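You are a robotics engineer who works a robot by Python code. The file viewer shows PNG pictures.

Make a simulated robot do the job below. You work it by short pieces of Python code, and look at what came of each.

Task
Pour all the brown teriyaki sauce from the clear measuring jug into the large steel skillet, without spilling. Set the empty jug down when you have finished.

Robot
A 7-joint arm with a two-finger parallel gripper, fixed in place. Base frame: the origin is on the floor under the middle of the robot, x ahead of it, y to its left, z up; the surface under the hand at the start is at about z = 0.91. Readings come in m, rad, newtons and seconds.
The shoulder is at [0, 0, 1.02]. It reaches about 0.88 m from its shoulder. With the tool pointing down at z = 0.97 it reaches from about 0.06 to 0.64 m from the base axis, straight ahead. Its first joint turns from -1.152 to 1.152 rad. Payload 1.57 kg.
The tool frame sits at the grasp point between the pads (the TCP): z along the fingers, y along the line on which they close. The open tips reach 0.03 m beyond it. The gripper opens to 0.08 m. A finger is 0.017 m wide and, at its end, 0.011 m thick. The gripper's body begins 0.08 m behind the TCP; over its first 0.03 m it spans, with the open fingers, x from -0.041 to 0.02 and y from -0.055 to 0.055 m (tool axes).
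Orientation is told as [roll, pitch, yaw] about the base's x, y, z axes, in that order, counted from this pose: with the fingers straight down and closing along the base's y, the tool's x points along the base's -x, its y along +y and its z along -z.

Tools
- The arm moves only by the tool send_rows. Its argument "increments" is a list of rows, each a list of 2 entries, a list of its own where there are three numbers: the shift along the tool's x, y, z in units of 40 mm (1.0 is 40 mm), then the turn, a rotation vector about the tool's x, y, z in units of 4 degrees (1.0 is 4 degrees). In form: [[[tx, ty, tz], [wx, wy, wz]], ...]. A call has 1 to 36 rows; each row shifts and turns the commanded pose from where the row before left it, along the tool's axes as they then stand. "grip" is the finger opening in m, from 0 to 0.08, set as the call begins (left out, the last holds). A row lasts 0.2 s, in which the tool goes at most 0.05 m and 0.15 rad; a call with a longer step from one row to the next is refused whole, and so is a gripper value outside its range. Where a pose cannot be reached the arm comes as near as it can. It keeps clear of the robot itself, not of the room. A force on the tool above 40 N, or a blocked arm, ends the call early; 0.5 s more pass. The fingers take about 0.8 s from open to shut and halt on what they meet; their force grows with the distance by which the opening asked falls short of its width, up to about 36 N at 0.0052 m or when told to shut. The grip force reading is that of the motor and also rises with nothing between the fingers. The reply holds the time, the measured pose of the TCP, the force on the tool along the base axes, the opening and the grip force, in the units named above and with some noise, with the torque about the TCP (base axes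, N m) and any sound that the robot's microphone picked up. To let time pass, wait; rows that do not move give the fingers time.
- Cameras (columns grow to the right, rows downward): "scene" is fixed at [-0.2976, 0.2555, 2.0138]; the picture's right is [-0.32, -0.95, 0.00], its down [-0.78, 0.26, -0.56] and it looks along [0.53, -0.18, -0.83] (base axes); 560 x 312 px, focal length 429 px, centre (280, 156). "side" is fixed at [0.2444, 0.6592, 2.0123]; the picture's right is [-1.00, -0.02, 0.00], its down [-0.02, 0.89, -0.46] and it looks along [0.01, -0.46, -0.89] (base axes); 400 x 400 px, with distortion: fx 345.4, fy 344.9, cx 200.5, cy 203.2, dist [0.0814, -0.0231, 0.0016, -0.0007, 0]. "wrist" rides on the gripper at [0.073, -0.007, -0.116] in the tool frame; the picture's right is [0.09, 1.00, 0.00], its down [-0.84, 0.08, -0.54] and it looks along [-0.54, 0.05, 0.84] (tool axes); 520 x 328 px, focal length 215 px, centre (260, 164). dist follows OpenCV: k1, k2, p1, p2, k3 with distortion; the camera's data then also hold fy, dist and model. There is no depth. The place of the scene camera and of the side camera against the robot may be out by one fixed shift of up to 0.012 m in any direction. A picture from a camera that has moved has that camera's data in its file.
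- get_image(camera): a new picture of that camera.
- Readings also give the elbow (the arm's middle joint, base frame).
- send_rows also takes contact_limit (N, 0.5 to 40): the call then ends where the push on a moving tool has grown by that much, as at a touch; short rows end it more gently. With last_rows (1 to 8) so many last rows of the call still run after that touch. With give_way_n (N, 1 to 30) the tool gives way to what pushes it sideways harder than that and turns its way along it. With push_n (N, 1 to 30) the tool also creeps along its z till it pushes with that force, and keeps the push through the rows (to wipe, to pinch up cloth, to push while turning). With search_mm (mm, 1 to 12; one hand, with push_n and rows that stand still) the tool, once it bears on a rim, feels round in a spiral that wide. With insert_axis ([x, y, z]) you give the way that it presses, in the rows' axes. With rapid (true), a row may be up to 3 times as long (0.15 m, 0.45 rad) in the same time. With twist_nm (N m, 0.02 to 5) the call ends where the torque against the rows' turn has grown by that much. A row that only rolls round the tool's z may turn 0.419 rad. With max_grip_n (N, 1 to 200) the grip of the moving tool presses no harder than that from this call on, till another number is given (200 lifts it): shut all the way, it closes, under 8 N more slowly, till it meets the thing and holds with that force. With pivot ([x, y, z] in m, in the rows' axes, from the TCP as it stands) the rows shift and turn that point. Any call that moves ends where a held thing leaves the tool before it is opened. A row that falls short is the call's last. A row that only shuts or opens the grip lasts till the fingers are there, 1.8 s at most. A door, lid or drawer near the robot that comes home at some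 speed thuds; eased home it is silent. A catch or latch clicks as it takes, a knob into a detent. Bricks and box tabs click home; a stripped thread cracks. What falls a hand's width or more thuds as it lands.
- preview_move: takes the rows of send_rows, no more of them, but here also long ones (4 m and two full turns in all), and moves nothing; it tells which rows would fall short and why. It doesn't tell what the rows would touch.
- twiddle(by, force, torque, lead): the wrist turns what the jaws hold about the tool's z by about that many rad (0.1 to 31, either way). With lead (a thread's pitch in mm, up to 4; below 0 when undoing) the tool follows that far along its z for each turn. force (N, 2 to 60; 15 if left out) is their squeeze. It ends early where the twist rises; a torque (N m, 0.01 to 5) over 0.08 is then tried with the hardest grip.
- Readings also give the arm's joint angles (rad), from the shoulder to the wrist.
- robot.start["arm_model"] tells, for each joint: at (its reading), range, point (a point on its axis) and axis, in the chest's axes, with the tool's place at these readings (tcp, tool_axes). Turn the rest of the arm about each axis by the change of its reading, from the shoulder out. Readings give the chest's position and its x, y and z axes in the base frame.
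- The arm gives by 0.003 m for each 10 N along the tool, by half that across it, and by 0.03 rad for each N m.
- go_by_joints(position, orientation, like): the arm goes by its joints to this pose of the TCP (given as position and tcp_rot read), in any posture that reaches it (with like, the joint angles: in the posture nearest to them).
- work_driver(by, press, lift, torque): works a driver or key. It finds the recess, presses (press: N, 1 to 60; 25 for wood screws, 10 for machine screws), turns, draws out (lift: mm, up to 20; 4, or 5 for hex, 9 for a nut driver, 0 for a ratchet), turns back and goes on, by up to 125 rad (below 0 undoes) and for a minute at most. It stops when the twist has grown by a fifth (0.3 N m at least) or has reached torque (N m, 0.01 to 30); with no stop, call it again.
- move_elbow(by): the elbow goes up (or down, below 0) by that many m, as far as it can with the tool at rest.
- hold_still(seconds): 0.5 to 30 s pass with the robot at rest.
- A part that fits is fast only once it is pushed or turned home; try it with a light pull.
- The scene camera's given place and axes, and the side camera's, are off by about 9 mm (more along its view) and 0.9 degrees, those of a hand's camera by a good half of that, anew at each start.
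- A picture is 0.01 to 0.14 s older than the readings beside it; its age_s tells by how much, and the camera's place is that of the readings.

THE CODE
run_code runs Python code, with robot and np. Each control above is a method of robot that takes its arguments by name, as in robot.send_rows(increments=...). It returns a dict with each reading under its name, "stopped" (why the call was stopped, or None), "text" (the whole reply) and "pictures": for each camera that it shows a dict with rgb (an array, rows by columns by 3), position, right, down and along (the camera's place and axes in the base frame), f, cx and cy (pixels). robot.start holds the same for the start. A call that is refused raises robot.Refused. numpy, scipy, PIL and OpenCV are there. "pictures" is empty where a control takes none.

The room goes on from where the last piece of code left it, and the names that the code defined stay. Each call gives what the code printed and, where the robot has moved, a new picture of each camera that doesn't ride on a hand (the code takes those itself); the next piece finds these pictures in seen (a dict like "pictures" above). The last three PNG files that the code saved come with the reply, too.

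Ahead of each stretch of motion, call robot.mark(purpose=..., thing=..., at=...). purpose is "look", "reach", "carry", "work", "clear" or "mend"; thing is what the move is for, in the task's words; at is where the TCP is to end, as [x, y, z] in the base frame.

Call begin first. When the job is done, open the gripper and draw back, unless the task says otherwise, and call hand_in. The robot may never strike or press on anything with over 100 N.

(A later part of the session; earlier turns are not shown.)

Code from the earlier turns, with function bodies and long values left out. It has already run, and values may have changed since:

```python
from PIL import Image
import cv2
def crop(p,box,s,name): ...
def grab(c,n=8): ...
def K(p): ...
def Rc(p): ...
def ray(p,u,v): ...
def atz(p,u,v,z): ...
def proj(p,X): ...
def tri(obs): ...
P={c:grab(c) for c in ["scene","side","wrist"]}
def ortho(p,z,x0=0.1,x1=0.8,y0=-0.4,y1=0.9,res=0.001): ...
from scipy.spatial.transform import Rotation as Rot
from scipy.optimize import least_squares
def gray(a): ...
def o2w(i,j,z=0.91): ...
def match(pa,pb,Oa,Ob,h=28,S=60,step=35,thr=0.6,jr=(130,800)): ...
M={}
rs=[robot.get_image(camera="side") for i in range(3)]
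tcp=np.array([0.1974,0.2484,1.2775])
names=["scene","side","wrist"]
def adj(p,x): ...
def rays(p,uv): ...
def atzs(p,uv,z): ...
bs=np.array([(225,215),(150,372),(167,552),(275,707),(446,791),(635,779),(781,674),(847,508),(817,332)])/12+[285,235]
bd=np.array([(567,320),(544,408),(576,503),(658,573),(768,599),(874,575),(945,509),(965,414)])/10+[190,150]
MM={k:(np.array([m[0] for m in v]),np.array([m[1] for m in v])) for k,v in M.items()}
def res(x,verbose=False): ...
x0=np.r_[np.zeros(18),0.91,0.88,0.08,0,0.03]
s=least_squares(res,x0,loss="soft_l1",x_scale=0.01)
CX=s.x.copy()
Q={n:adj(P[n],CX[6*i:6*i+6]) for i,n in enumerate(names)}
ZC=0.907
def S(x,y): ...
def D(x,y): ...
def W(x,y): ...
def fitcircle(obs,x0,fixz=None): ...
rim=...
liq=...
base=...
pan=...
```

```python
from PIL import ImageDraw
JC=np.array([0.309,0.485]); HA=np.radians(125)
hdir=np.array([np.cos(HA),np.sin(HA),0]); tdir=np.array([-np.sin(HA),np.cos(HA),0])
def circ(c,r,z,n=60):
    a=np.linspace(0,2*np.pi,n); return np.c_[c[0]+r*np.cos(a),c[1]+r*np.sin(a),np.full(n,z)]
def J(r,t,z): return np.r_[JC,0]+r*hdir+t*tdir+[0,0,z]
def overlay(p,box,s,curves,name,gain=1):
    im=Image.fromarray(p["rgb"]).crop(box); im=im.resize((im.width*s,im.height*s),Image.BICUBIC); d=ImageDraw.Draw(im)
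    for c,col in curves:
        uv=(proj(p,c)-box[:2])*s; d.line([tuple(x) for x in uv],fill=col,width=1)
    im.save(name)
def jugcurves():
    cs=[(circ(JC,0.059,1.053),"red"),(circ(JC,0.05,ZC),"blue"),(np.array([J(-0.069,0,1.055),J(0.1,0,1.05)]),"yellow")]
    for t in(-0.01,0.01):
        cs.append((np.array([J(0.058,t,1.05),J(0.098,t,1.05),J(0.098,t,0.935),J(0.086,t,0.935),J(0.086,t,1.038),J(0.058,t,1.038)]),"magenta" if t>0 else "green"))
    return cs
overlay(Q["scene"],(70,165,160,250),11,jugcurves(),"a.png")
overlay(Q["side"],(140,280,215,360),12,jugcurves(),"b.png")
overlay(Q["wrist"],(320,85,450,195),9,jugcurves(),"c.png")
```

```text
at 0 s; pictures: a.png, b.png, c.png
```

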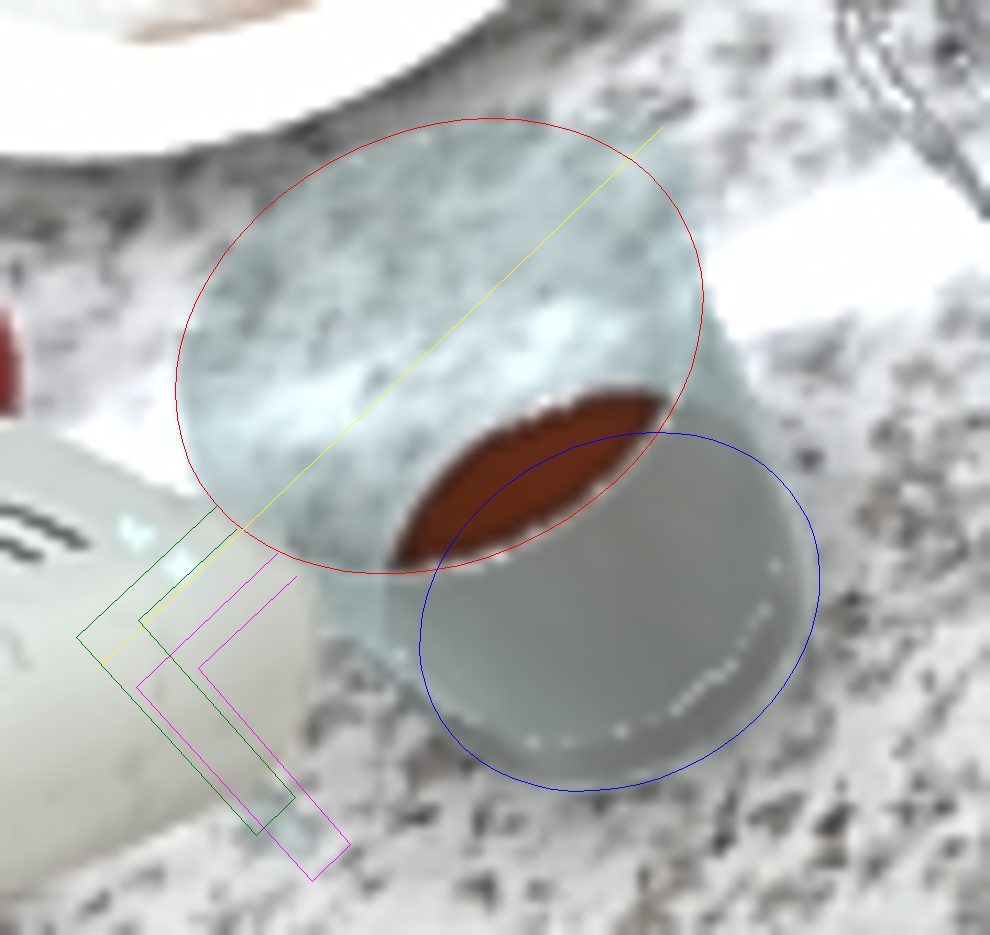

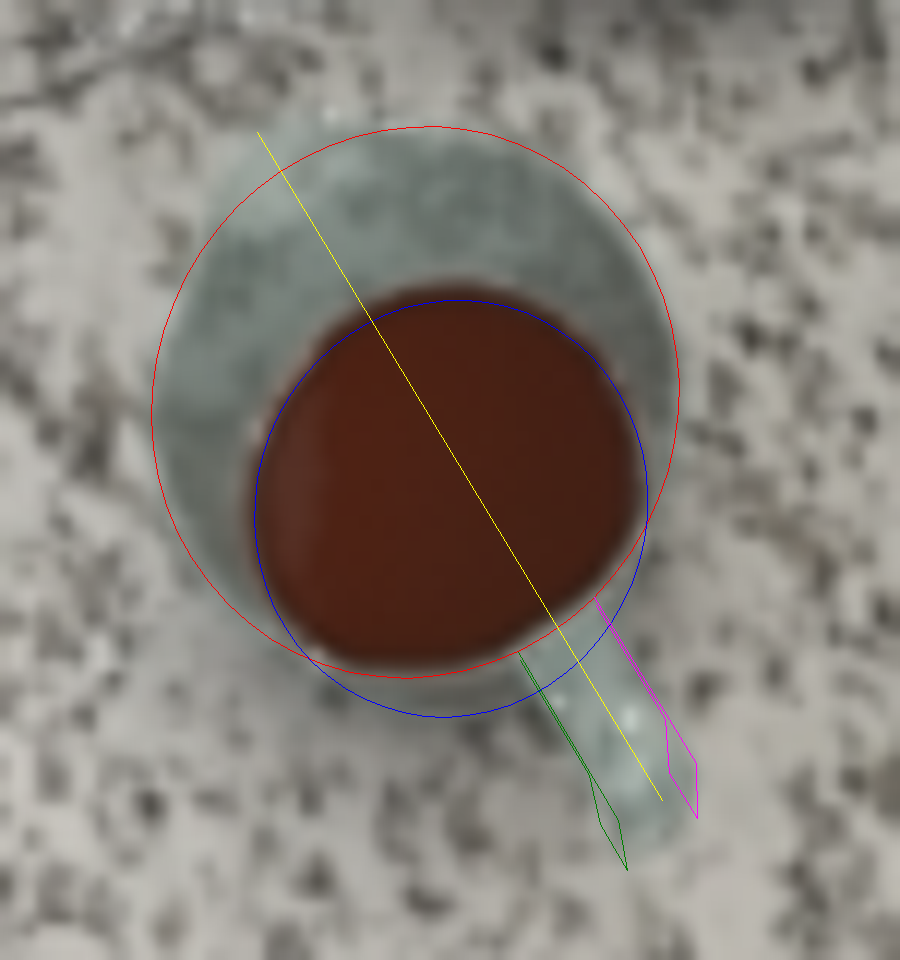

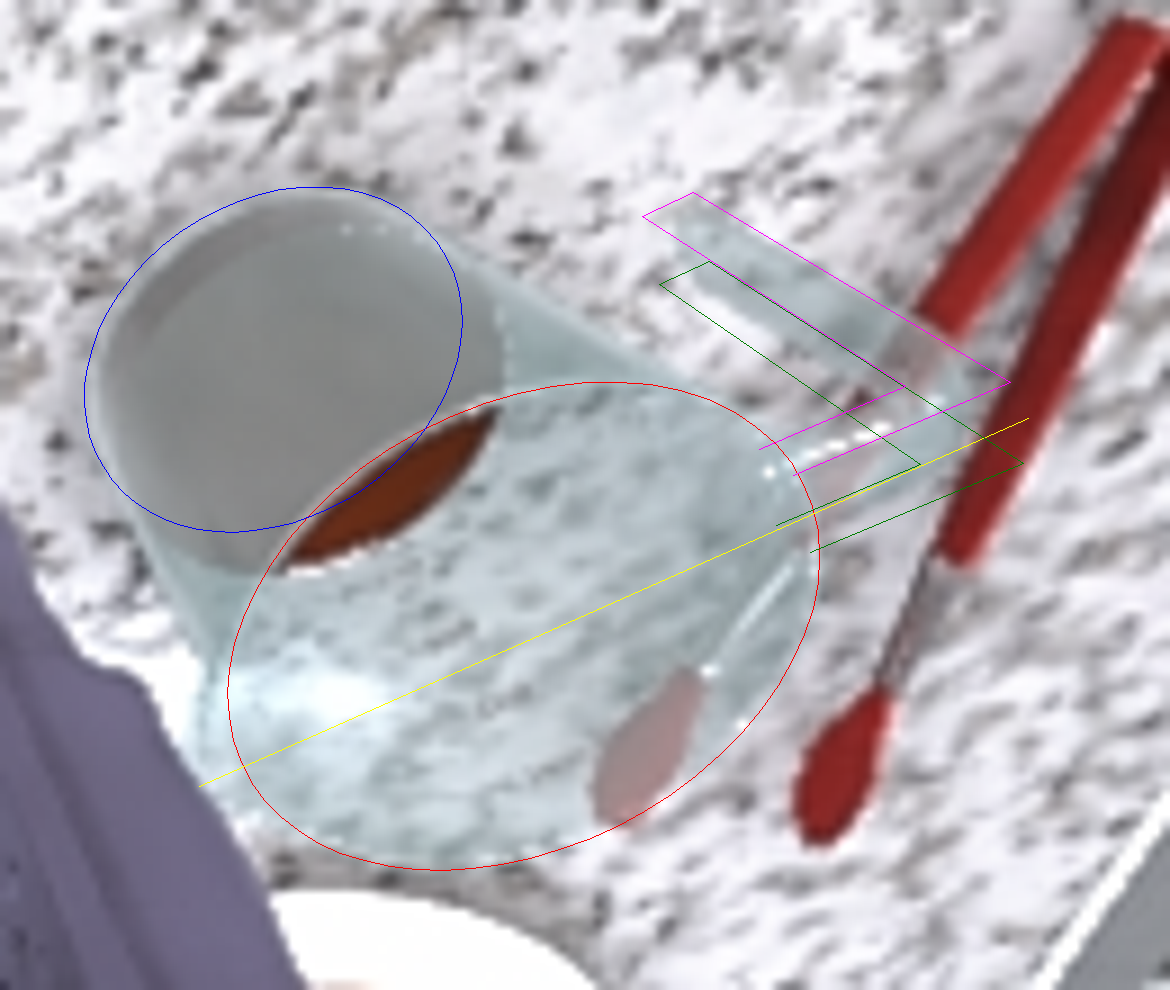

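```python
AM=robot.start["arm_model"]; q0=np.array(AM["at"]); RNG=np.array(AM["range"]); CH=np.array([0,0,1.02])
PT=np.array(AM["point"]); AX=np.array(AM["axis"]); AX/=np.linalg.norm(AX,axis=1,keepdims=True)
R0=np.diag([-1.,1,-1])
def fk(q):
    R=np.eye(3);t=np.zeros(3);pts=[]
    for i in range(7):
        pts.append(R@PT[i]+t+CH)
        Ri=Rot.from_rotvec(AX[i]*(q[i]-q0[i])).as_matrix()
        t=t+R@(PT[i]-Ri@PT[i]); R=R@Ri
    return R@np.array(AM["tcp"])+t+CH, R@np.array(AM["tool_axes"]).T, np.array(pts)
def ik(p,R,qs):
    def r(q):
        a,b,_=fk(q); return np.r_[(a-p),0.3*Rot.from_matrix(b@R.T).as_rotvec(),0.002*(q-qs)]
    s=least_squares(r,np.clip(qs,RNG[:,0]+1e-4,RNG[:,1]-1e-4),bounds=(RNG[:,0],RNG[:,1])); return s.x,np.linalg.norm(s.fun[:6])
def Rz(a): return Rot.from_euler("z",a).as_matrix()
def Ry(a): return Rot.from_euler("y",a).as_matrix()
def pose(r): return np.array(r["position"]),Rot.from_euler("xyz",r["tcp_rot"]).as_matrix()@R0
# jug frame: x toward spout, z up, origin at base centre
LAM=np.radians(7)
def grasp_in_jug(lam,rb=0.0928,h=0.086):
    z=np.array([-np.sin(lam),0,-np.cos(lam)]);x=np.array([-np.cos(lam),0,np.sin(lam)])
    return np.array([-rb,0,h]),np.c_[x,np.cross(z,x),z]
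gp,gR=grasp_in_jug(LAM)
LIP=np.array([0.069,0,0.147])
def tool_of(jp,jR): return jp+jR@gp,jR@gR
def jug_by_lip(lip,az,th):
    R=Rz(az)@Ry(th); return np.array(lip)-R@LIP,R
Gp,GR=tool_of(np.r_[JC,ZC],Rz(HA-np.pi))
qg,e=ik(Gp,GR,q0); print("grasp",Gp,qg,e)
for az in(-90,-110,-125,-140):
    q=qg.copy(); q[0]=0
    print(az)
    for th,lz in[(0,1.15),(45,1.09),(70,1.03),(90,1.0),(110,1.0),(125,1.01)]:
        p,R=tool_of(*jug_by_lip([0.34,-0.08,lz],np.radians(az),np.radians(th)))
        q,e=ik(p,R,q); pts=fk(q)[2]; print(" ",th,q.round(2),round(e,4),"wrist",pts[5].round(3),"elb",pts[3].round(2))
print("pan handle end",tri([(Q["scene"],1325/3,385/3),(Q["side"],597/3,232/3)]))
print("pan handle fork",tri([(Q["scene"],1160/3,417/3),(Q["side"],572/3,335/3)]))
print("mast led",tri([(Q["scene"],253/3,640/3),(Q["side"],935/3,735/3)]))
for c,box,s_,n in[("scene",(250,90,460,210),6,"a"),("side",(125,65,230,205),7,"b"),("wrist",(0,25,180,195),6,"c")]:
    overlay(Q[c],box,s_,[(circ([0.3305,-0.1025],0.1621,0.9592),"red"),(circ([0.3305,-0.1025],0.115,0.918),"blue")],n+".png")
```

```text
grasp [0.2558 0.561  0.993 ] [-1.1045  0.925  -0.0085  0.782   0.1093  1.386   2.0473] 3.7672252823592466e-05
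-90
  0 [-0.16  0.03  0.13  1.77  0.13  1.2   1.68] 0.0 wrist [0.34  0.055 1.308] elb [0.06 0.01 1.38]
  45 [0.28 0.05 0.15 1.76 0.86 1.54 1.1 ] 0.0 wrist [ 0.34  -0.097  1.297] elb [ 0.07 -0.02  1.38]
  70 [0.49 0.18 0.25 1.78 1.08 1.81 0.82] 0.0 wrist [ 0.34  -0.183  1.211] elb [ 0.12 -0.06  1.36]
  90 [ 0.6   0.55 -0.15  2.03  1.18  2.01  0.65] 0.0164 wrist [ 0.334 -0.231  1.135] elb [ 0.16 -0.11  1.34]
  110 [ 0.66  0.61 -0.15  2.13  1.32  2.01  0.63] 0.1082 wrist [ 0.307 -0.24   1.095] elb [ 0.17 -0.13  1.33]
  125 [ 0.7   0.61 -0.15  2.12  1.52  2.01  0.82] 0.1756 wrist [ 0.301 -0.252  1.096] elb [ 0.16 -0.14  1.33]
-110
  0 [-0.12  0.15  0.12  1.62  0.12  1.2   2.  ] 0.0 wrist [0.386 0.047 1.308] elb [0.1  0.01 1.37]
  45 [0.28 0.01 0.2  1.75 0.96 1.28 1.3 ] 0.0 wrist [ 0.334 -0.096  1.297] elb [ 0.07 -0.02  1.38]
  70 [0.52 0.05 0.33 1.84 1.28 1.57 0.89] 0.0 wrist [ 0.305 -0.176  1.211] elb [ 0.09 -0.05  1.37]
  90 [0.68 0.17 0.43 1.85 1.4  1.87 0.69] 0.0 wrist [ 0.286 -0.229  1.135] elb [ 0.12 -0.1   1.34]
  110 [ 0.75  0.55 -0.15  2.24  1.47  2.01  0.57] 0.0554 wrist [ 0.263 -0.247  1.095] elb [ 0.14 -0.13  1.34]
  125 [ 0.73 -0.42  1.66  0.93  2.06  2.01  1.28] 0.0904 wrist [ 0.271 -0.244  1.082] elb [ 0.08 -0.07  1.22]
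-125
  0 [-0.07  0.24  0.1   1.52  0.1   1.2   2.22] 0.0 wrist [0.417 0.03  1.308] elb [0.13 0.01 1.36]
  45 [ 0.28 -0.03  0.25  1.73  1.    1.08  1.45] 0.0 wrist [ 0.331 -0.094  1.297] elb [ 0.06 -0.02  1.38]
  70 [ 0.53 -0.07  0.43  1.87  1.44  1.37  0.93] 0.0 wrist [ 0.281 -0.164  1.211] elb [ 0.07 -0.04  1.37]
  90 [0.7  0.   0.56 1.91 1.58 1.72 0.67] 0.0 wrist [ 0.249 -0.21   1.135] elb [ 0.09 -0.08  1.35]
  110 [ 0.81 -0.52  1.65  1.13  1.84  2.01  1.  ] 0.0003 wrist [ 0.228 -0.24   1.073] elb [ 0.06 -0.06  1.23]
  125 [ 0.8  -0.56  1.66  1.18  2.07  2.01  1.08] 0.0567 wrist [ 0.222 -0.229  1.067] elb [ 0.06 -0.06  1.23]
-140
  0 [-0.01  0.31  0.09  1.43  0.08  1.22  2.43] 0.0 wrist [0.443 0.007 1.308] elb [0.16 0.   1.35]
  45 [ 0.27 -0.07  0.32  1.7   1.01  0.88  1.62] 0.0001 wrist [ 0.327 -0.091  1.297] elb [ 0.06 -0.02  1.38]
  70 [ 0.51 -0.23  0.59  1.86  1.6   1.15  0.96] 0.0 wrist [ 0.261 -0.146  1.211] elb [ 0.04 -0.02  1.36]
  90 [ 0.69 -0.22  0.76  1.92  1.79  1.56  0.66] 0.0 wrist [ 0.219 -0.182  1.135] elb [ 0.06 -0.05  1.34]
  110 [ 0.82 -0.14  0.9   1.91  1.84  1.96  0.52] 0.0 wrist [ 0.191 -0.205  1.073] elb [ 0.08 -0.09  1.32]
  125 [ 0.84 -0.67  1.66  1.41  2.13  2.01  0.88] 0.0251 wrist [ 0.181 -0.204  1.048] elb [ 0.04 -0.04  1.24]
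pan handle end (array([ 0.2624, -0.4702,  0.9946]), [array([-0.2,  0.3]), array([-0.1, -0.2])])
pan handle fork (array([ 0.2925, -0.3064,  0.9715]), [array([-0.2,  0.3]), array([-0.1, -0.2])])
mast led (array([0.0446, 0.4347, 1.4406]), [array([-0.2,  0.2]), array([-0.1, -0.2])])
at 0 s; pictures: a.png, b.png, c.png
```

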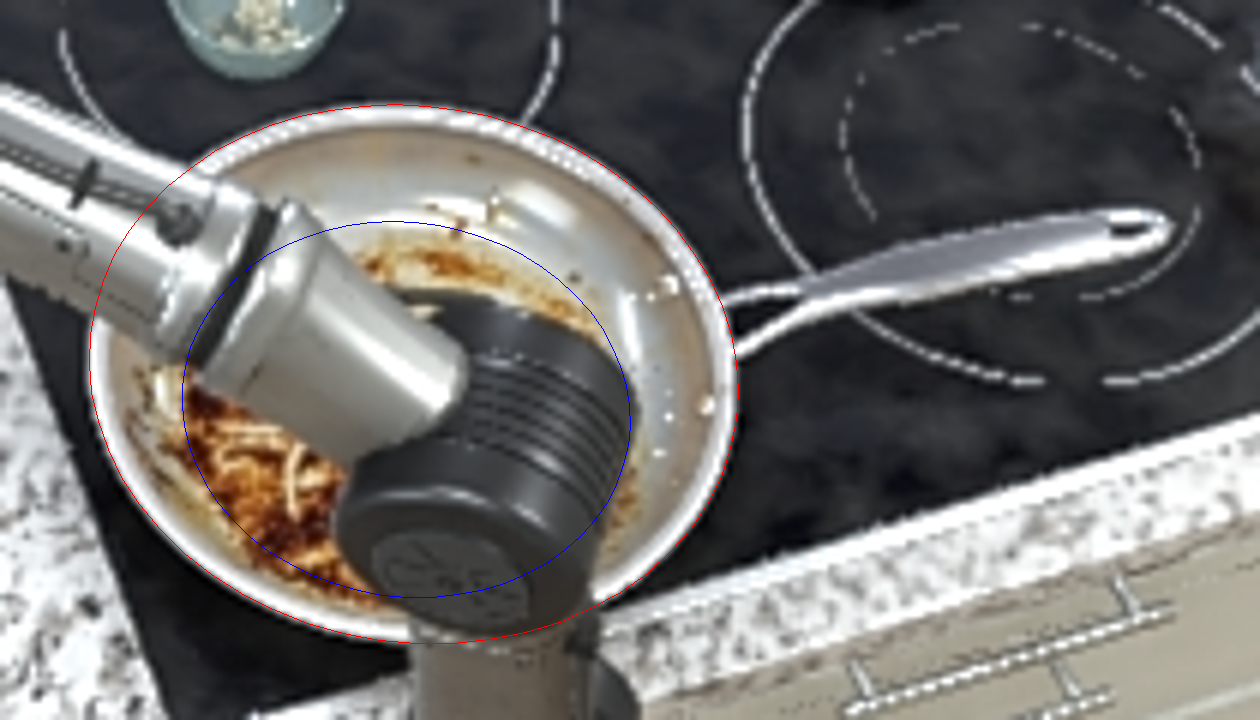

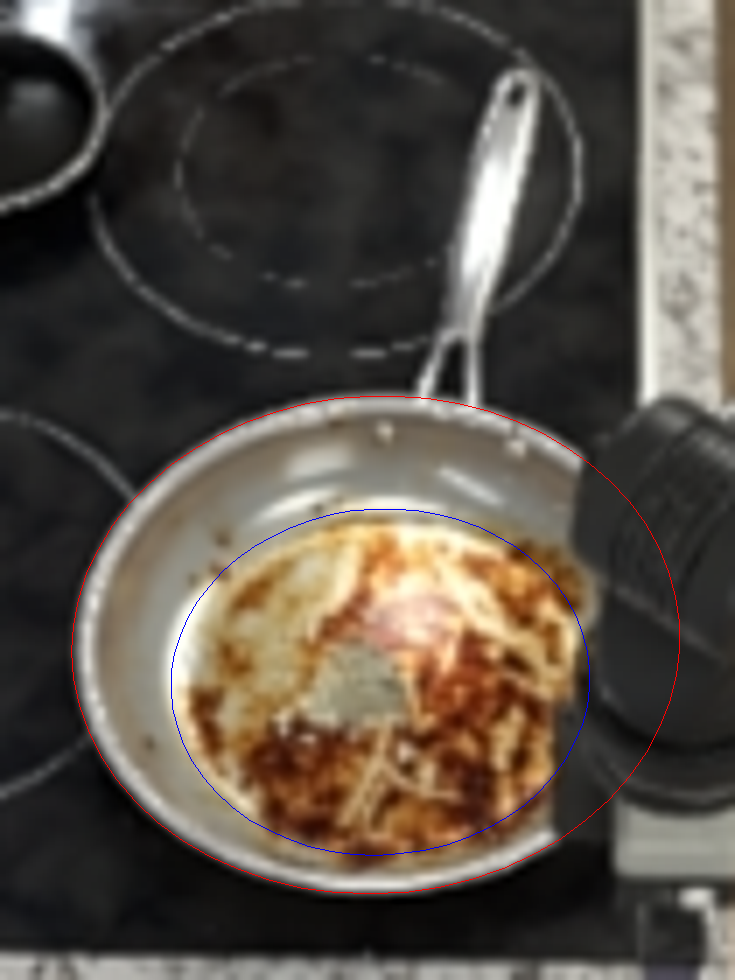

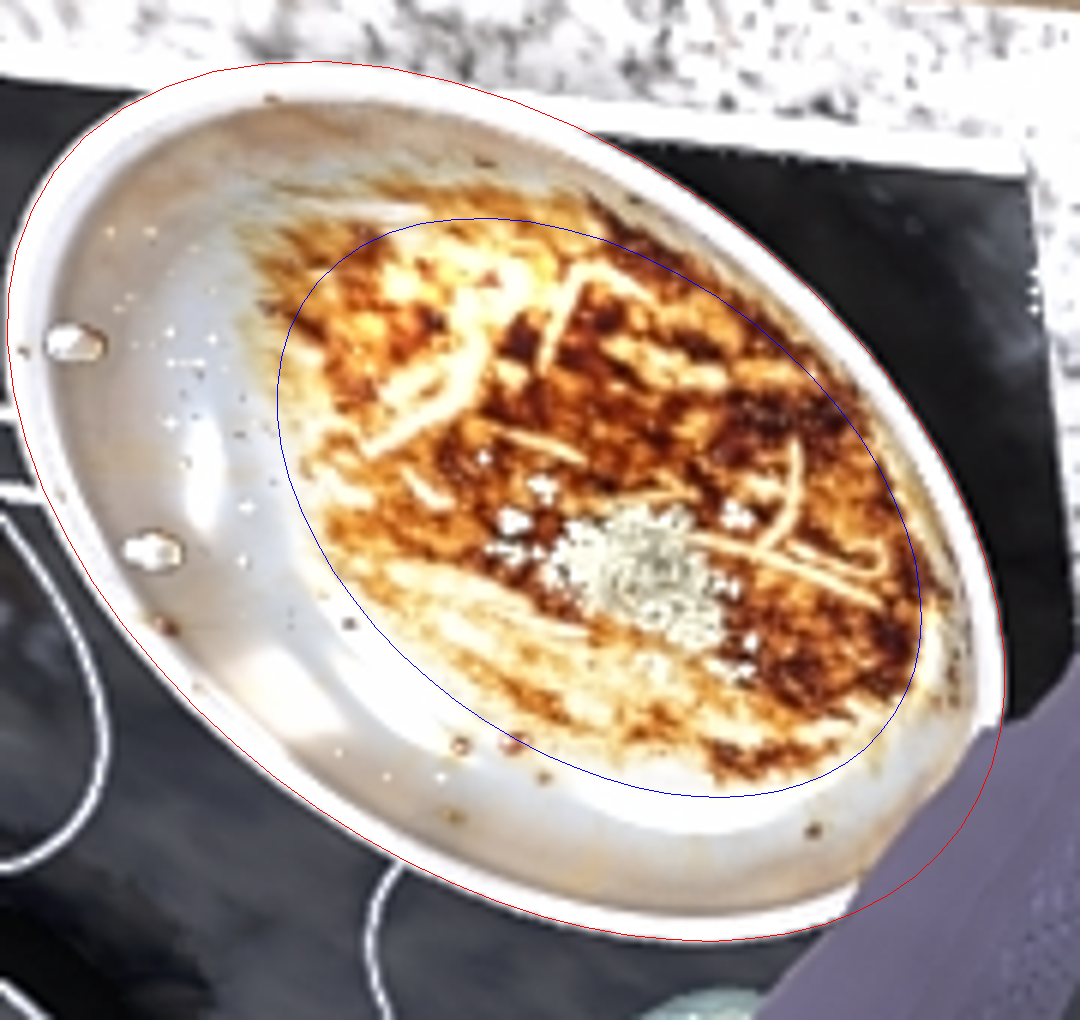

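```python
def rows_of(p,R,poses):
    rows=[]
    for p2,R2 in poses:
        rows.append([(R.T@(p2-p)/0.04).tolist(),(np.degrees(Rot.from_matrix(R.T@R2).as_rotvec())/4).tolist()]); p,R=p2,R2
    return rows
cp,cR=np.array([0.1974,0.2484,1.2775]),R0.copy()
def plan(az,lip,ths):
    ps=[(Gp-0.11*GR[:,2],GR),(Gp,GR),(Gp+[0,0,0.08],GR)]
    ps.append(tool_of(np.array([0.38,0.25,1.0]),Rz(np.radians((az-55)/2))))
    for th,dz in[(0,0.15),(45,0.09),(70,0.03)]+[(t,0) for t in ths]:
        ps.append(tool_of(*jug_by_lip(np.array(lip)+[0,0,dz],np.radians(az),np.radians(th))))
    return ps
for az,lip in[(-140,[0.36,-0.09,1.01]),(-150,[0.36,-0.10,1.01]),(-160,[0.37,-0.11,1.01]),(-170,[0.37,-0.12,1.01])]:
    ths=[90,100,105,110,115,120,125,130]
    ps=plan(az,lip,ths)
    r=robot.preview_move(increments=rows_of(cp,cR,ps)); print(az,lip,r["text"])
    q=np.array([0.5,0,0.5,1.8,1.7,1.3,0.8])
    for th,(p,R) in zip(ths,ps[7:]):
        q,e=ik(p,R,q); pts=fk(q)[2]; print(" ",th,q.round(2),round(e,4),"wrist",pts[5].round(3),"elb",pts[3].round(2))
```

```text
-140 [0.36, -0.09, 1.01] would fall short: row 1, 14, 15 (row 1: joint 1 at its end (1 is at the shoulder); short by 0.009 m and 0.017 rad; no clear posture reaches the last pose from here; it does with the tool turned by [0.14, 0.122, -0.175] rad about the base axes)
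  90 [ 0.68 -0.08  0.59  1.95  1.8   1.54  0.67] 0.0 wrist [ 0.239 -0.192  1.145] elb [ 0.08 -0.06  1.35]
  100 [ 0.74 -0.05  0.65  1.95  1.84  1.75  0.59] 0.0 wrist [ 0.223 -0.205  1.115] elb [ 0.09 -0.08  1.34]
  105 [ 0.77 -0.03  0.69  1.95  1.86  1.85  0.56] 0.0 wrist [ 0.216 -0.211  1.099] elb [ 0.09 -0.09  1.33]
  110 [ 0.8  -0.01  0.72  1.95  1.87  1.95  0.52] 0.0 wrist [ 0.211 -0.215  1.083] elb [ 0.1  -0.1   1.33]
  115 [ 0.81 -0.21  1.09  1.7   1.94  2.01  0.63] 0.0001 wrist [ 0.206 -0.219  1.065] elb [ 0.08 -0.09  1.3 ]
  120 [ 0.83 -0.52  1.59  1.34  2.06  2.01  0.83] 0.0001 wrist [ 0.203 -0.221  1.048] elb [ 0.06 -0.06  1.24]
  125 [ 0.82 -0.57  1.66  1.3   2.14  2.01  0.88] 0.0185 wrist [ 0.201 -0.217  1.044] elb [ 0.05 -0.06  1.24]
  130 [ 0.81 -0.59  1.66  1.33  2.21  2.01  0.9 ] 0.0409 wrist [ 0.2   -0.211  1.043] elb [ 0.05 -0.05  1.24]
-150 [0.36, -0.1, 1.01] would fall short: row 1, 15 (row 1: joint 1 at its end (1 is at the shoulder); short by 0.009 m and 0.017 rad; no clear posture reaches the last pose from here; it does with the tool turned by [0.175, 0.087, -0.175] rad about the base axes)
  90 [ 0.68 -0.14  0.61  2.    1.94  1.44  0.62] 0.0 wrist [ 0.223 -0.179  1.145] elb [ 0.06 -0.05  1.35]
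  100 [ 0.75 -0.13  0.68  2.02  1.98  1.67  0.54] 0.0 wrist [ 0.205 -0.19   1.115] elb [ 0.07 -0.07  1.34]
  105 [ 0.78 -0.11  0.72  2.02  1.99  1.78  0.5 ] 0.0 wrist [ 0.197 -0.194  1.099] elb [ 0.08 -0.08  1.34]
  110 [ 0.8  -0.09  0.76  2.01  2.    1.89  0.47] 0.0 wrist [ 0.191 -0.197  1.083] elb [ 0.08 -0.09  1.33]
  115 [ 0.82 -0.06  0.8   2.    2.    2.    0.43] 0.0 wrist [ 0.186 -0.2    1.065] elb [ 0.09 -0.1   1.32]
  120 [ 0.84 -0.39  1.31  1.66  2.1   2.01  0.61] 0.0001 wrist [ 0.183 -0.202  1.048] elb [ 0.06 -0.07  1.28]
  125 [ 0.84 -0.62  1.66  1.42  2.21  2.01  0.75] 0.0019 wrist [ 0.181 -0.203  1.031] elb [ 0.04 -0.05  1.24]
  130 [ 0.83 -0.64  1.66  1.45  2.27  2.01  0.77] 0.0256 wrist [ 0.179 -0.196  1.033] elb [ 0.04 -0.05  1.24]
-160 [0.37, -0.11, 1.01] would fall short: row 1, 15 (row 1: joint 1 at its end (1 is at the shoulder); short by 0.009 m and 0.017 rad; no clear posture reaches the last pose from here; it does with the tool turned by [0.175, 0.07, -0.175] rad about the base axes)
  90 [ 0.64 -0.18  0.63  2.03  2.12  1.33  0.56] 0.0 wrist [ 0.221 -0.164  1.145] elb [ 0.06 -0.04  1.36]
  100 [ 0.7  -0.18  0.71  2.05  2.16  1.57  0.48] 0.0 wrist [ 0.201 -0.171  1.115] elb [ 0.07 -0.06  1.35]
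  105 [ 0.73 -0.17  0.75  2.05  2.17  1.69  0.44] 0.0 wrist [ 0.193 -0.174  1.099] elb [ 0.07 -0.06  1.34]
  110 [ 0.76 -0.15  0.8   2.05  2.18  1.81  0.41] 0.0 wrist [ 0.187 -0.177  1.083] elb [ 0.08 -0.07  1.33]
  115 [ 0.78 -0.13  0.85  2.04  2.18  1.93  0.37] 0.0 wrist [ 0.182 -0.179  1.065] elb [ 0.08 -0.08  1.32]
  120 [ 0.79 -0.24  1.07  1.91  2.21  2.01  0.4 ] 0.0 wrist [ 0.178 -0.18   1.048] elb [ 0.08 -0.08  1.3 ]
  125 [ 0.8  -0.5   1.45  1.65  2.3   2.01  0.54] 0.0 wrist [ 0.175 -0.181  1.03 ] elb [ 0.06 -0.06  1.27]
  130 [ 0.8  -0.65  1.66  1.52  2.37  2.01  0.62] 0.0086 wrist [ 0.174 -0.179  1.019] elb [ 0.04 -0.04  1.24]
-170 [0.37, -0.12, 1.01] would fall short: row 1 (row 1: joint 1 at its end (1 is at the shoulder); short by 0.009 m and 0.017 rad; another posture of the arm reaches the last pose)
  90 [ 0.6  -0.22  0.64  2.07  2.31  1.23  0.47] 0.0 wrist [ 0.214 -0.148  1.145] elb [ 0.05 -0.03  1.36]
  100 [ 0.66 -0.24  0.73  2.1   2.35  1.49  0.4 ] 0.0 wrist [ 0.193 -0.151  1.115] elb [ 0.06 -0.04  1.35]
  105 [ 0.69 -0.23  0.79  2.1   2.36  1.62  0.37] 0.0 wrist [ 0.185 -0.153  1.099] elb [ 0.06 -0.05  1.34]
  110 [ 0.71 -0.23  0.84  2.1   2.36  1.75  0.33] 0.0 wrist [ 0.178 -0.154  1.083] elb [ 0.07 -0.06  1.33]
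  115 [ 0.73 -0.21  0.9   2.09  2.36  1.88  0.3 ] 0.0 wrist [ 0.173 -0.155  1.065] elb [ 0.07 -0.07  1.33]
  120 [ 0.75 -0.2   0.96  2.06  2.36  2.01  0.27] 0.0 wrist [ 0.169 -0.156  1.048] elb [ 0.08 -0.08  1.31]
  125 [ 0.75 -0.45  1.33  1.83  2.43  2.01  0.38] 0.0 wrist [ 0.166 -0.156  1.03 ] elb [ 0.06 -0.06  1.28]
  130 [ 0.76 -0.66  1.63  1.64  2.49  2.01  0.47] 0.0 wrist [ 0.165 -0.156  1.012] elb [ 0.04 -0.04  1.25]
at 0 s; pictures: scene, side
```

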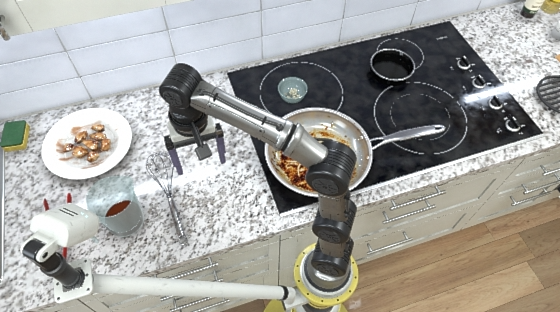

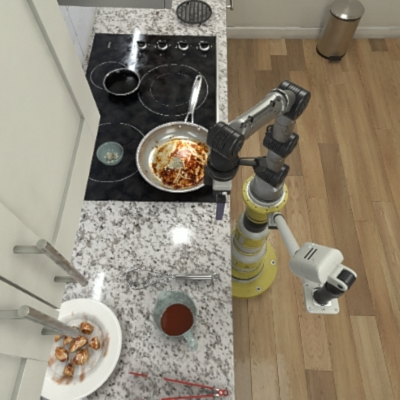

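```python
from scipy.spatial.transform import Slerp
def mj(n): 
    t=np.arange(1,n+1)/n; return 0.5-0.5*np.cos(np.pi*t)
def slerp(Ra,Rb,s): return Ra@Rot.from_rotvec(s*Rot.from_matrix(Ra.T@Rb).as_rotvec()).as_matrix()
def bez(pts,s):
    pts=[np.array(p,float) for p in pts]
    while len(pts)>1: pts=[a+(b-a)*s for a,b in zip(pts,pts[1:])]
    return pts[0]
for lam in(6,7,8,9):
    gp,gR=grasp_in_jug(np.radians(lam)); Gp,GR=tool_of(np.r_[JC,ZC],Rz(HA-np.pi))
    pre=Gp-0.11*GR[:,2]
    ps=[(bez([cp,pre],s),slerp(cR,GR,s)) for s in np.linspace(0.1,1,10)]+[(bez([pre,Gp],s),GR) for s in np.linspace(0.2,1,5)]
    print(lam,robot.preview_move(increments=rows_of(cp,cR,ps))["text"])
    if lam==7:
        q=q0
        for p,R in ps:
            q,e=ik(p,R,q); pts=fk(q)[2]; print(q.round(3),round(e,4),pts[5],pts[3])
```

```text
6 would fall short: row 10 (row 10: joint 1 at its end (1 is at the shoulder); short by 0.014 m and 0.035 rad; another posture of the arm reaches the last pose)
7 would fall short: row 10 (row 10: joint 1 at its end (1 is at the shoulder); short by 0.01 m and 0.017 rad; another posture of the arm reaches the last pose)
[-0.931  0.151 -0.077  1.26   0.013  1.809  1.03 ] 0.0 [0.2064 0.2772 1.481 ] [0.0419 0.0562 1.3849]
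[-0.957  0.212 -0.063  1.228  0.026  1.766  1.154] 0.0 [0.2153 0.3057 1.4634] [0.0545 0.0773 1.3792]
[-0.98   0.278 -0.053  1.186  0.038  1.729  1.274] 0.0 [0.224  0.334  1.4457] [0.0669 0.0997 1.3714]
[-1.     0.351 -0.046  1.133  0.051  1.699  1.39 ] 0.0 [0.2326 0.3621 1.4281] [0.0791 0.1232 1.3612]
[-1.018  0.431 -0.044  1.068  0.062  1.676  1.504] 0.0 [0.2409 0.3901 1.4104] [0.0911 0.1475 1.3483]
[-1.033  0.518 -0.047  0.989  0.073  1.664  1.616] 0.0 [0.249  0.4179 1.3927] [0.1029 0.1727 1.3322]
[-1.048  0.617 -0.057  0.892  0.084  1.664  1.728] 0.0 [0.2569 0.4455 1.3749] [0.1146 0.1987 1.3121]
[-1.061  0.732 -0.076  0.769  0.093  1.682  1.841] 0.0 [0.2645 0.4731 1.3572] [0.1264 0.226  1.2865]
[-1.073  0.88  -0.11   0.589  0.103  1.737  1.956] 0.0 [0.2719 0.5005 1.3393] [0.1393 0.2563 1.2504]
[-1.085  1.101 -0.154  0.256  0.114  1.873  2.083] 0.0044 [0.2767 0.5234 1.3198] [0.1549 0.2931 1.1885]
[-1.089  1.01  -0.067  0.39   0.11   1.751  2.072] 0.0 [0.2774 0.5302 1.2997] [0.1498 0.2861 1.2036]
[-1.093  0.929  0.015  0.511  0.108  1.63   2.062] 0.0 [0.2759 0.5324 1.2779] [0.1448 0.2793 1.2158]
[-1.097  0.89   0.07   0.581  0.108  1.543  2.057] 0.0 [0.2744 0.5346 1.256 ] [0.1423 0.2771 1.2188]
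[-1.101  0.869  0.114  0.631  0.108  1.471  2.053] 0.0 [0.2728 0.5368 1.2342] [0.1408 0.2771 1.218 ]
[-1.105  0.859  0.151  0.668  0.109  1.407  2.05 ] 0.0 [0.2713 0.539  1.2124] [0.1401 0.2784 1.2149]
8 every row is in reach
9 every row is in reach
at 0 s; pictures: scene, side
```

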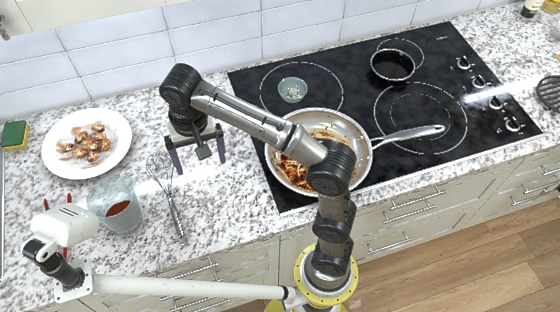

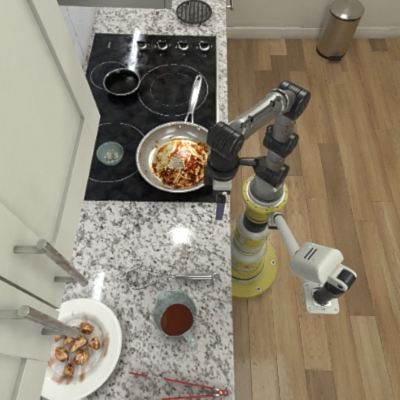

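```python
gp,gR=grasp_in_jug(np.radians(7)); Gp,GR=tool_of(np.r_[JC,ZC],Rz(HA-np.pi))
rad=np.array([np.cos(1.1),np.sin(1.1),0])
preR=Rot.from_rotvec(np.radians(8)*np.cross(rad,[0,0,1])).as_matrix()@GR
pre=J(0.086,0.002,1.103)
ps=[(bez([cp,pre+[-0.012,-0.06,0.07],pre],s),slerp(cR,preR,min(1,s*1.1))) for s in mj(17)]
q=q0
for p,R in ps[::2]:
    q,e=ik(p,R,q); pts=fk(q)[2]; print(q.round(2),round(e,4),pts[5],round(np.linalg.norm(pts[5]-CH),3),"tip",p+0.03*R[:,2],"cam",p+R@[0.073,0,-0.116])
rows=rows_of(cp,cR,ps)
pv=robot.preview_move(increments=rows)["text"]; print(pv)
def go(ps,**kw):
    global cp,cR
    r=robot.send_rows(increments=rows_of(cp,cR,ps),**kw); cp,cR=ps[-1]
    p,R=pose(r); print(r["text"]); print("err",p-cp,Rot.from_matrix(R@cR.T).as_rotvec()); return r
if pv.startswith("every"):
    robot.mark(purpose="reach",thing="clear measuring jug",at=Gp.tolist())
    r1=go(ps,grip=0.06)
    W1=grab("wrist"); crop(W1,(0,0,520,328),3,"a.png")
```

```text
[-0.9   0.1  -0.09  1.28  0.    1.85  0.91] 0.0 [0.1985 0.2522 1.4967] 0.575 tip [0.1982 0.2526 1.2457] cam [0.1254 0.253  1.3918]
[-0.94  0.16 -0.08  1.24  0.02  1.81  1.02] 0.0 [0.2064 0.2804 1.483 ] 0.579 tip [0.2042 0.2847 1.232 ] cam [0.1327 0.2879 1.3788]
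[-0.98  0.27 -0.07  1.17  0.04  1.74  1.2 ] 0.0 [0.2197 0.3285 1.4581] 0.59 tip [0.2147 0.3402 1.2074] cam [0.1462 0.3483 1.3553]
[-1.02  0.42 -0.06  1.05  0.07  1.67  1.41] 0.0 [0.2344 0.3831 1.4262] 0.606 tip [0.227  0.4051 1.1763] cam [0.1635 0.4191 1.326 ]
[-1.05  0.56 -0.06  0.92  0.09  1.61  1.63] 0.0 [0.2464 0.4319 1.3925] 0.621 tip [0.2387 0.4656 1.1439] cam [0.1818 0.4849 1.2957]
[-1.07  0.68 -0.06  0.82  0.11  1.55  1.83] 0.0 [0.2538 0.4673 1.3618] 0.632 tip [0.2479 0.5121 1.1149] cam [0.1983 0.5352 1.2687]
[-1.09  0.75 -0.06  0.77  0.11  1.49  2.  ] 0.0 [0.2569 0.4883 1.3377] 0.637 tip [0.2539 0.5419 1.0925] cam [0.2109 0.567  1.248 ]
[-1.09  0.79 -0.06  0.74  0.11  1.47  2.05] 0.0 [0.2589 0.5009 1.3232] 0.64 tip [0.257  0.5567 1.0785] cam [0.2158 0.5822 1.2344]
[-1.1   0.81 -0.06  0.72  0.11  1.47  2.05] 0.0 [0.2597 0.5051 1.3185] 0.642 tip [0.2578 0.561  1.0738] cam [0.2166 0.5865 1.2296]
every row is in reach
clock: 3.7
position: [0.2563, 0.5542, 1.1024]
tcp_rot: [0.122, 0.191, -0.94]
wrist_force: [0.4, -0.1, 0.2]
torque: [0.01, 0.01, 0.0]
gripper_width: 0.0598
finger_force: 0.1
joint angles: [-1.096, 0.801, -0.037, 0.714, 0.113, 1.468, 2.046]
elbow: [0.129, 0.2496, 1.2608]
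joints allow a turn about the tool's z of: [0.873, -5.061]
chest position: [0.0005, -0.0005, 1.0199]
chest axes: [[1.0, 0.0, 0.0], [0.0, 1.0, 0.0], [0.0, 0.0, 1.0]]
err [-0.0017 -0.0001 -0.0006] [0.0016 0.0052 0.0012]
at 4 s; pictures: scene, side, a.png
```

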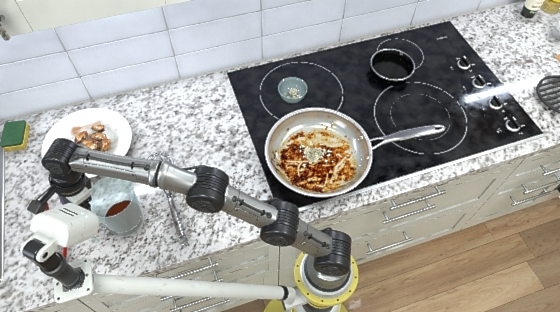

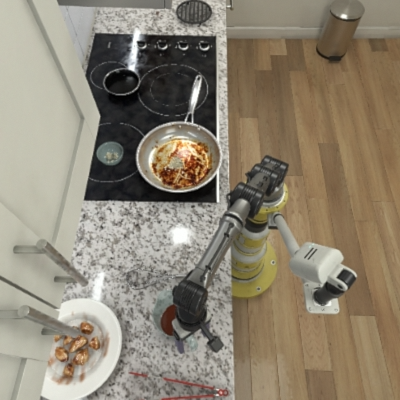

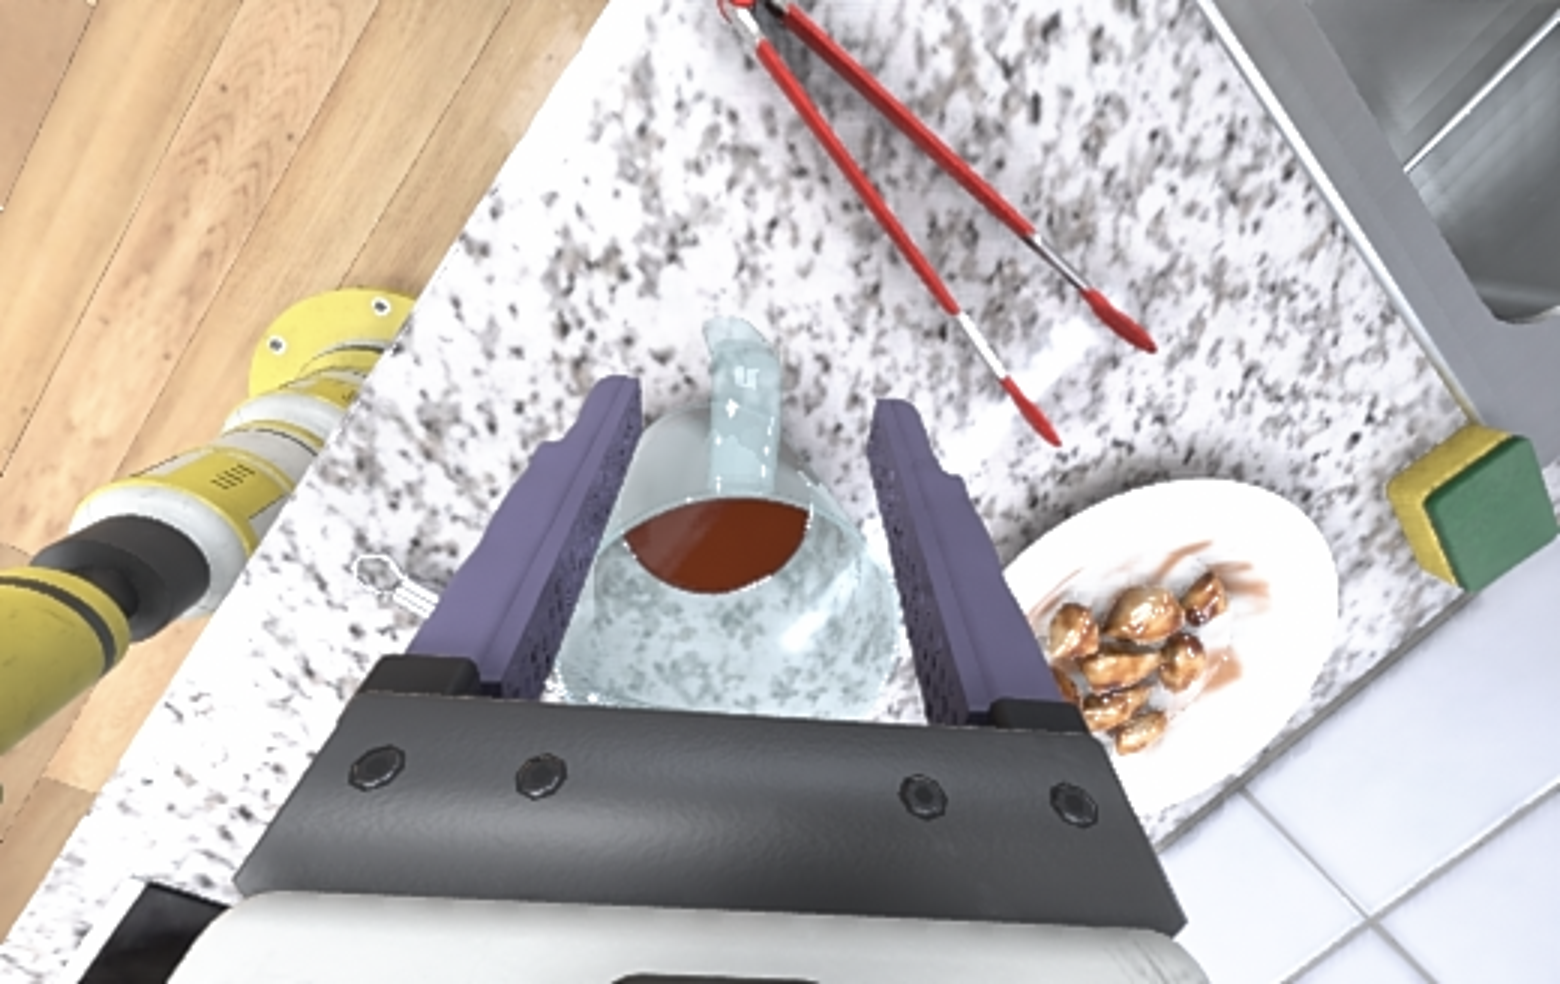

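```python
def adjw(p,x):
    T=Rc(p).T@Rc(P["wrist"])
    return adj(p,np.r_[T@x[:3],T@x[3:6]])
W1q=adjw(W1,CX[12:18])
Ow=ortho(W1q,0.91)
M2={}
for n in names:
    m=match(Q[n],W1q,ortho(Q[n],0.91),Ow,S=20,step=25,jr=(110,600)); print(n,len(m),np.median([x[2][2:4] for x in m],0))
    M2[n]=(np.array([x[0] for x in m]),np.array([x[1] for x in m]))
def res2(x,verbose=False):
    o=[res(x,verbose)]; w=adj(adjw(W1,x[12:18]),x[23:29])
    for i,n in enumerate(names):
        e=proj(w,atzs(adj(P[n],x[6*i:6*i+6]),M2[n][0],x[18]))-M2[n][1]; o.append(e.ravel()/0.5)
        if verbose: print(n,np.median(np.abs(e),0))
    o.append(x[23:29]/np.array([0.0005]*3+[0.001]*3))
    return np.concatenate(o)
s=least_squares(res2,np.r_[CX,np.zeros(6)],loss="soft_l1",x_scale=0.01); print(s.x[:18].reshape(3,6),s.x[18:]); res2(s.x,True)
CX2=s.x.copy()
Q={n:adj(P[n],CX2[6*i:6*i+6]) for i,n in enumerate(names)}; Q["w1"]=adj(adjw(W1,CX2[12:18]),CX2[23:29])
print("rim",fitcircle(rim,[0.33,0.5,1.04,0.06]))
print("liq",fitcircle(liq,[0.33,0.5,0.95,0.04]))
overlay(Q["w1"],(175,90,315,250),7,jugcurves(),"a.png")
crop(Q["w1"],(215,95,285,175),13,"b.png")
crop(Q["wrist"],(385,100,440,155),18,"c.png")
```

```text
scene 118 [ 1.  -3.8]
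side 69 [ 1.9 -3.9]
wrist 84 [ 1.6 -5.5]
[[-0.0107  0.0053  0.0136 -0.0104  0.0241 -0.0052]
 [-0.0058  0.0026  0.0143 -0.0025  0.0031 -0.0019]
 [-0.0036  0.0055  0.0095  0.0004  0.0004  0.0005]] [ 0.908   0.877   0.08    0.      0.0295  0.0006 -0.001  -0.001  -0.0011
  0.0024 -0.0008]
side wrist [0.0495 0.0998]
scene wrist [0.0733 0.0691]
side scene [0.0955 0.0698]
scene [-0.0191  0.0241] [0.0446 0.0579]
side [ 0.074  -0.0052] [0.0435 0.1326]
[[ 1.6327 -0.123 ]
 [ 0.3893 -0.2819]
 [ 0.0249 -0.0224]
 [-1.0142 -0.3256]
 [ 0.2576 -0.4669]]
scene [0.1364 0.2561]
side [0.1531 0.2599]
wrist [0.1173 0.218 ]
rim (array([0.3087, 0.4872, 1.0543, 0.0585]), np.float64(0.002090935550200762))
liq (array([0.3087, 0.4874, 0.9349, 0.049 ]), np.float64(0.0015998065266884381))
at 4 s; pictures: a.png, b.png, c.png
```

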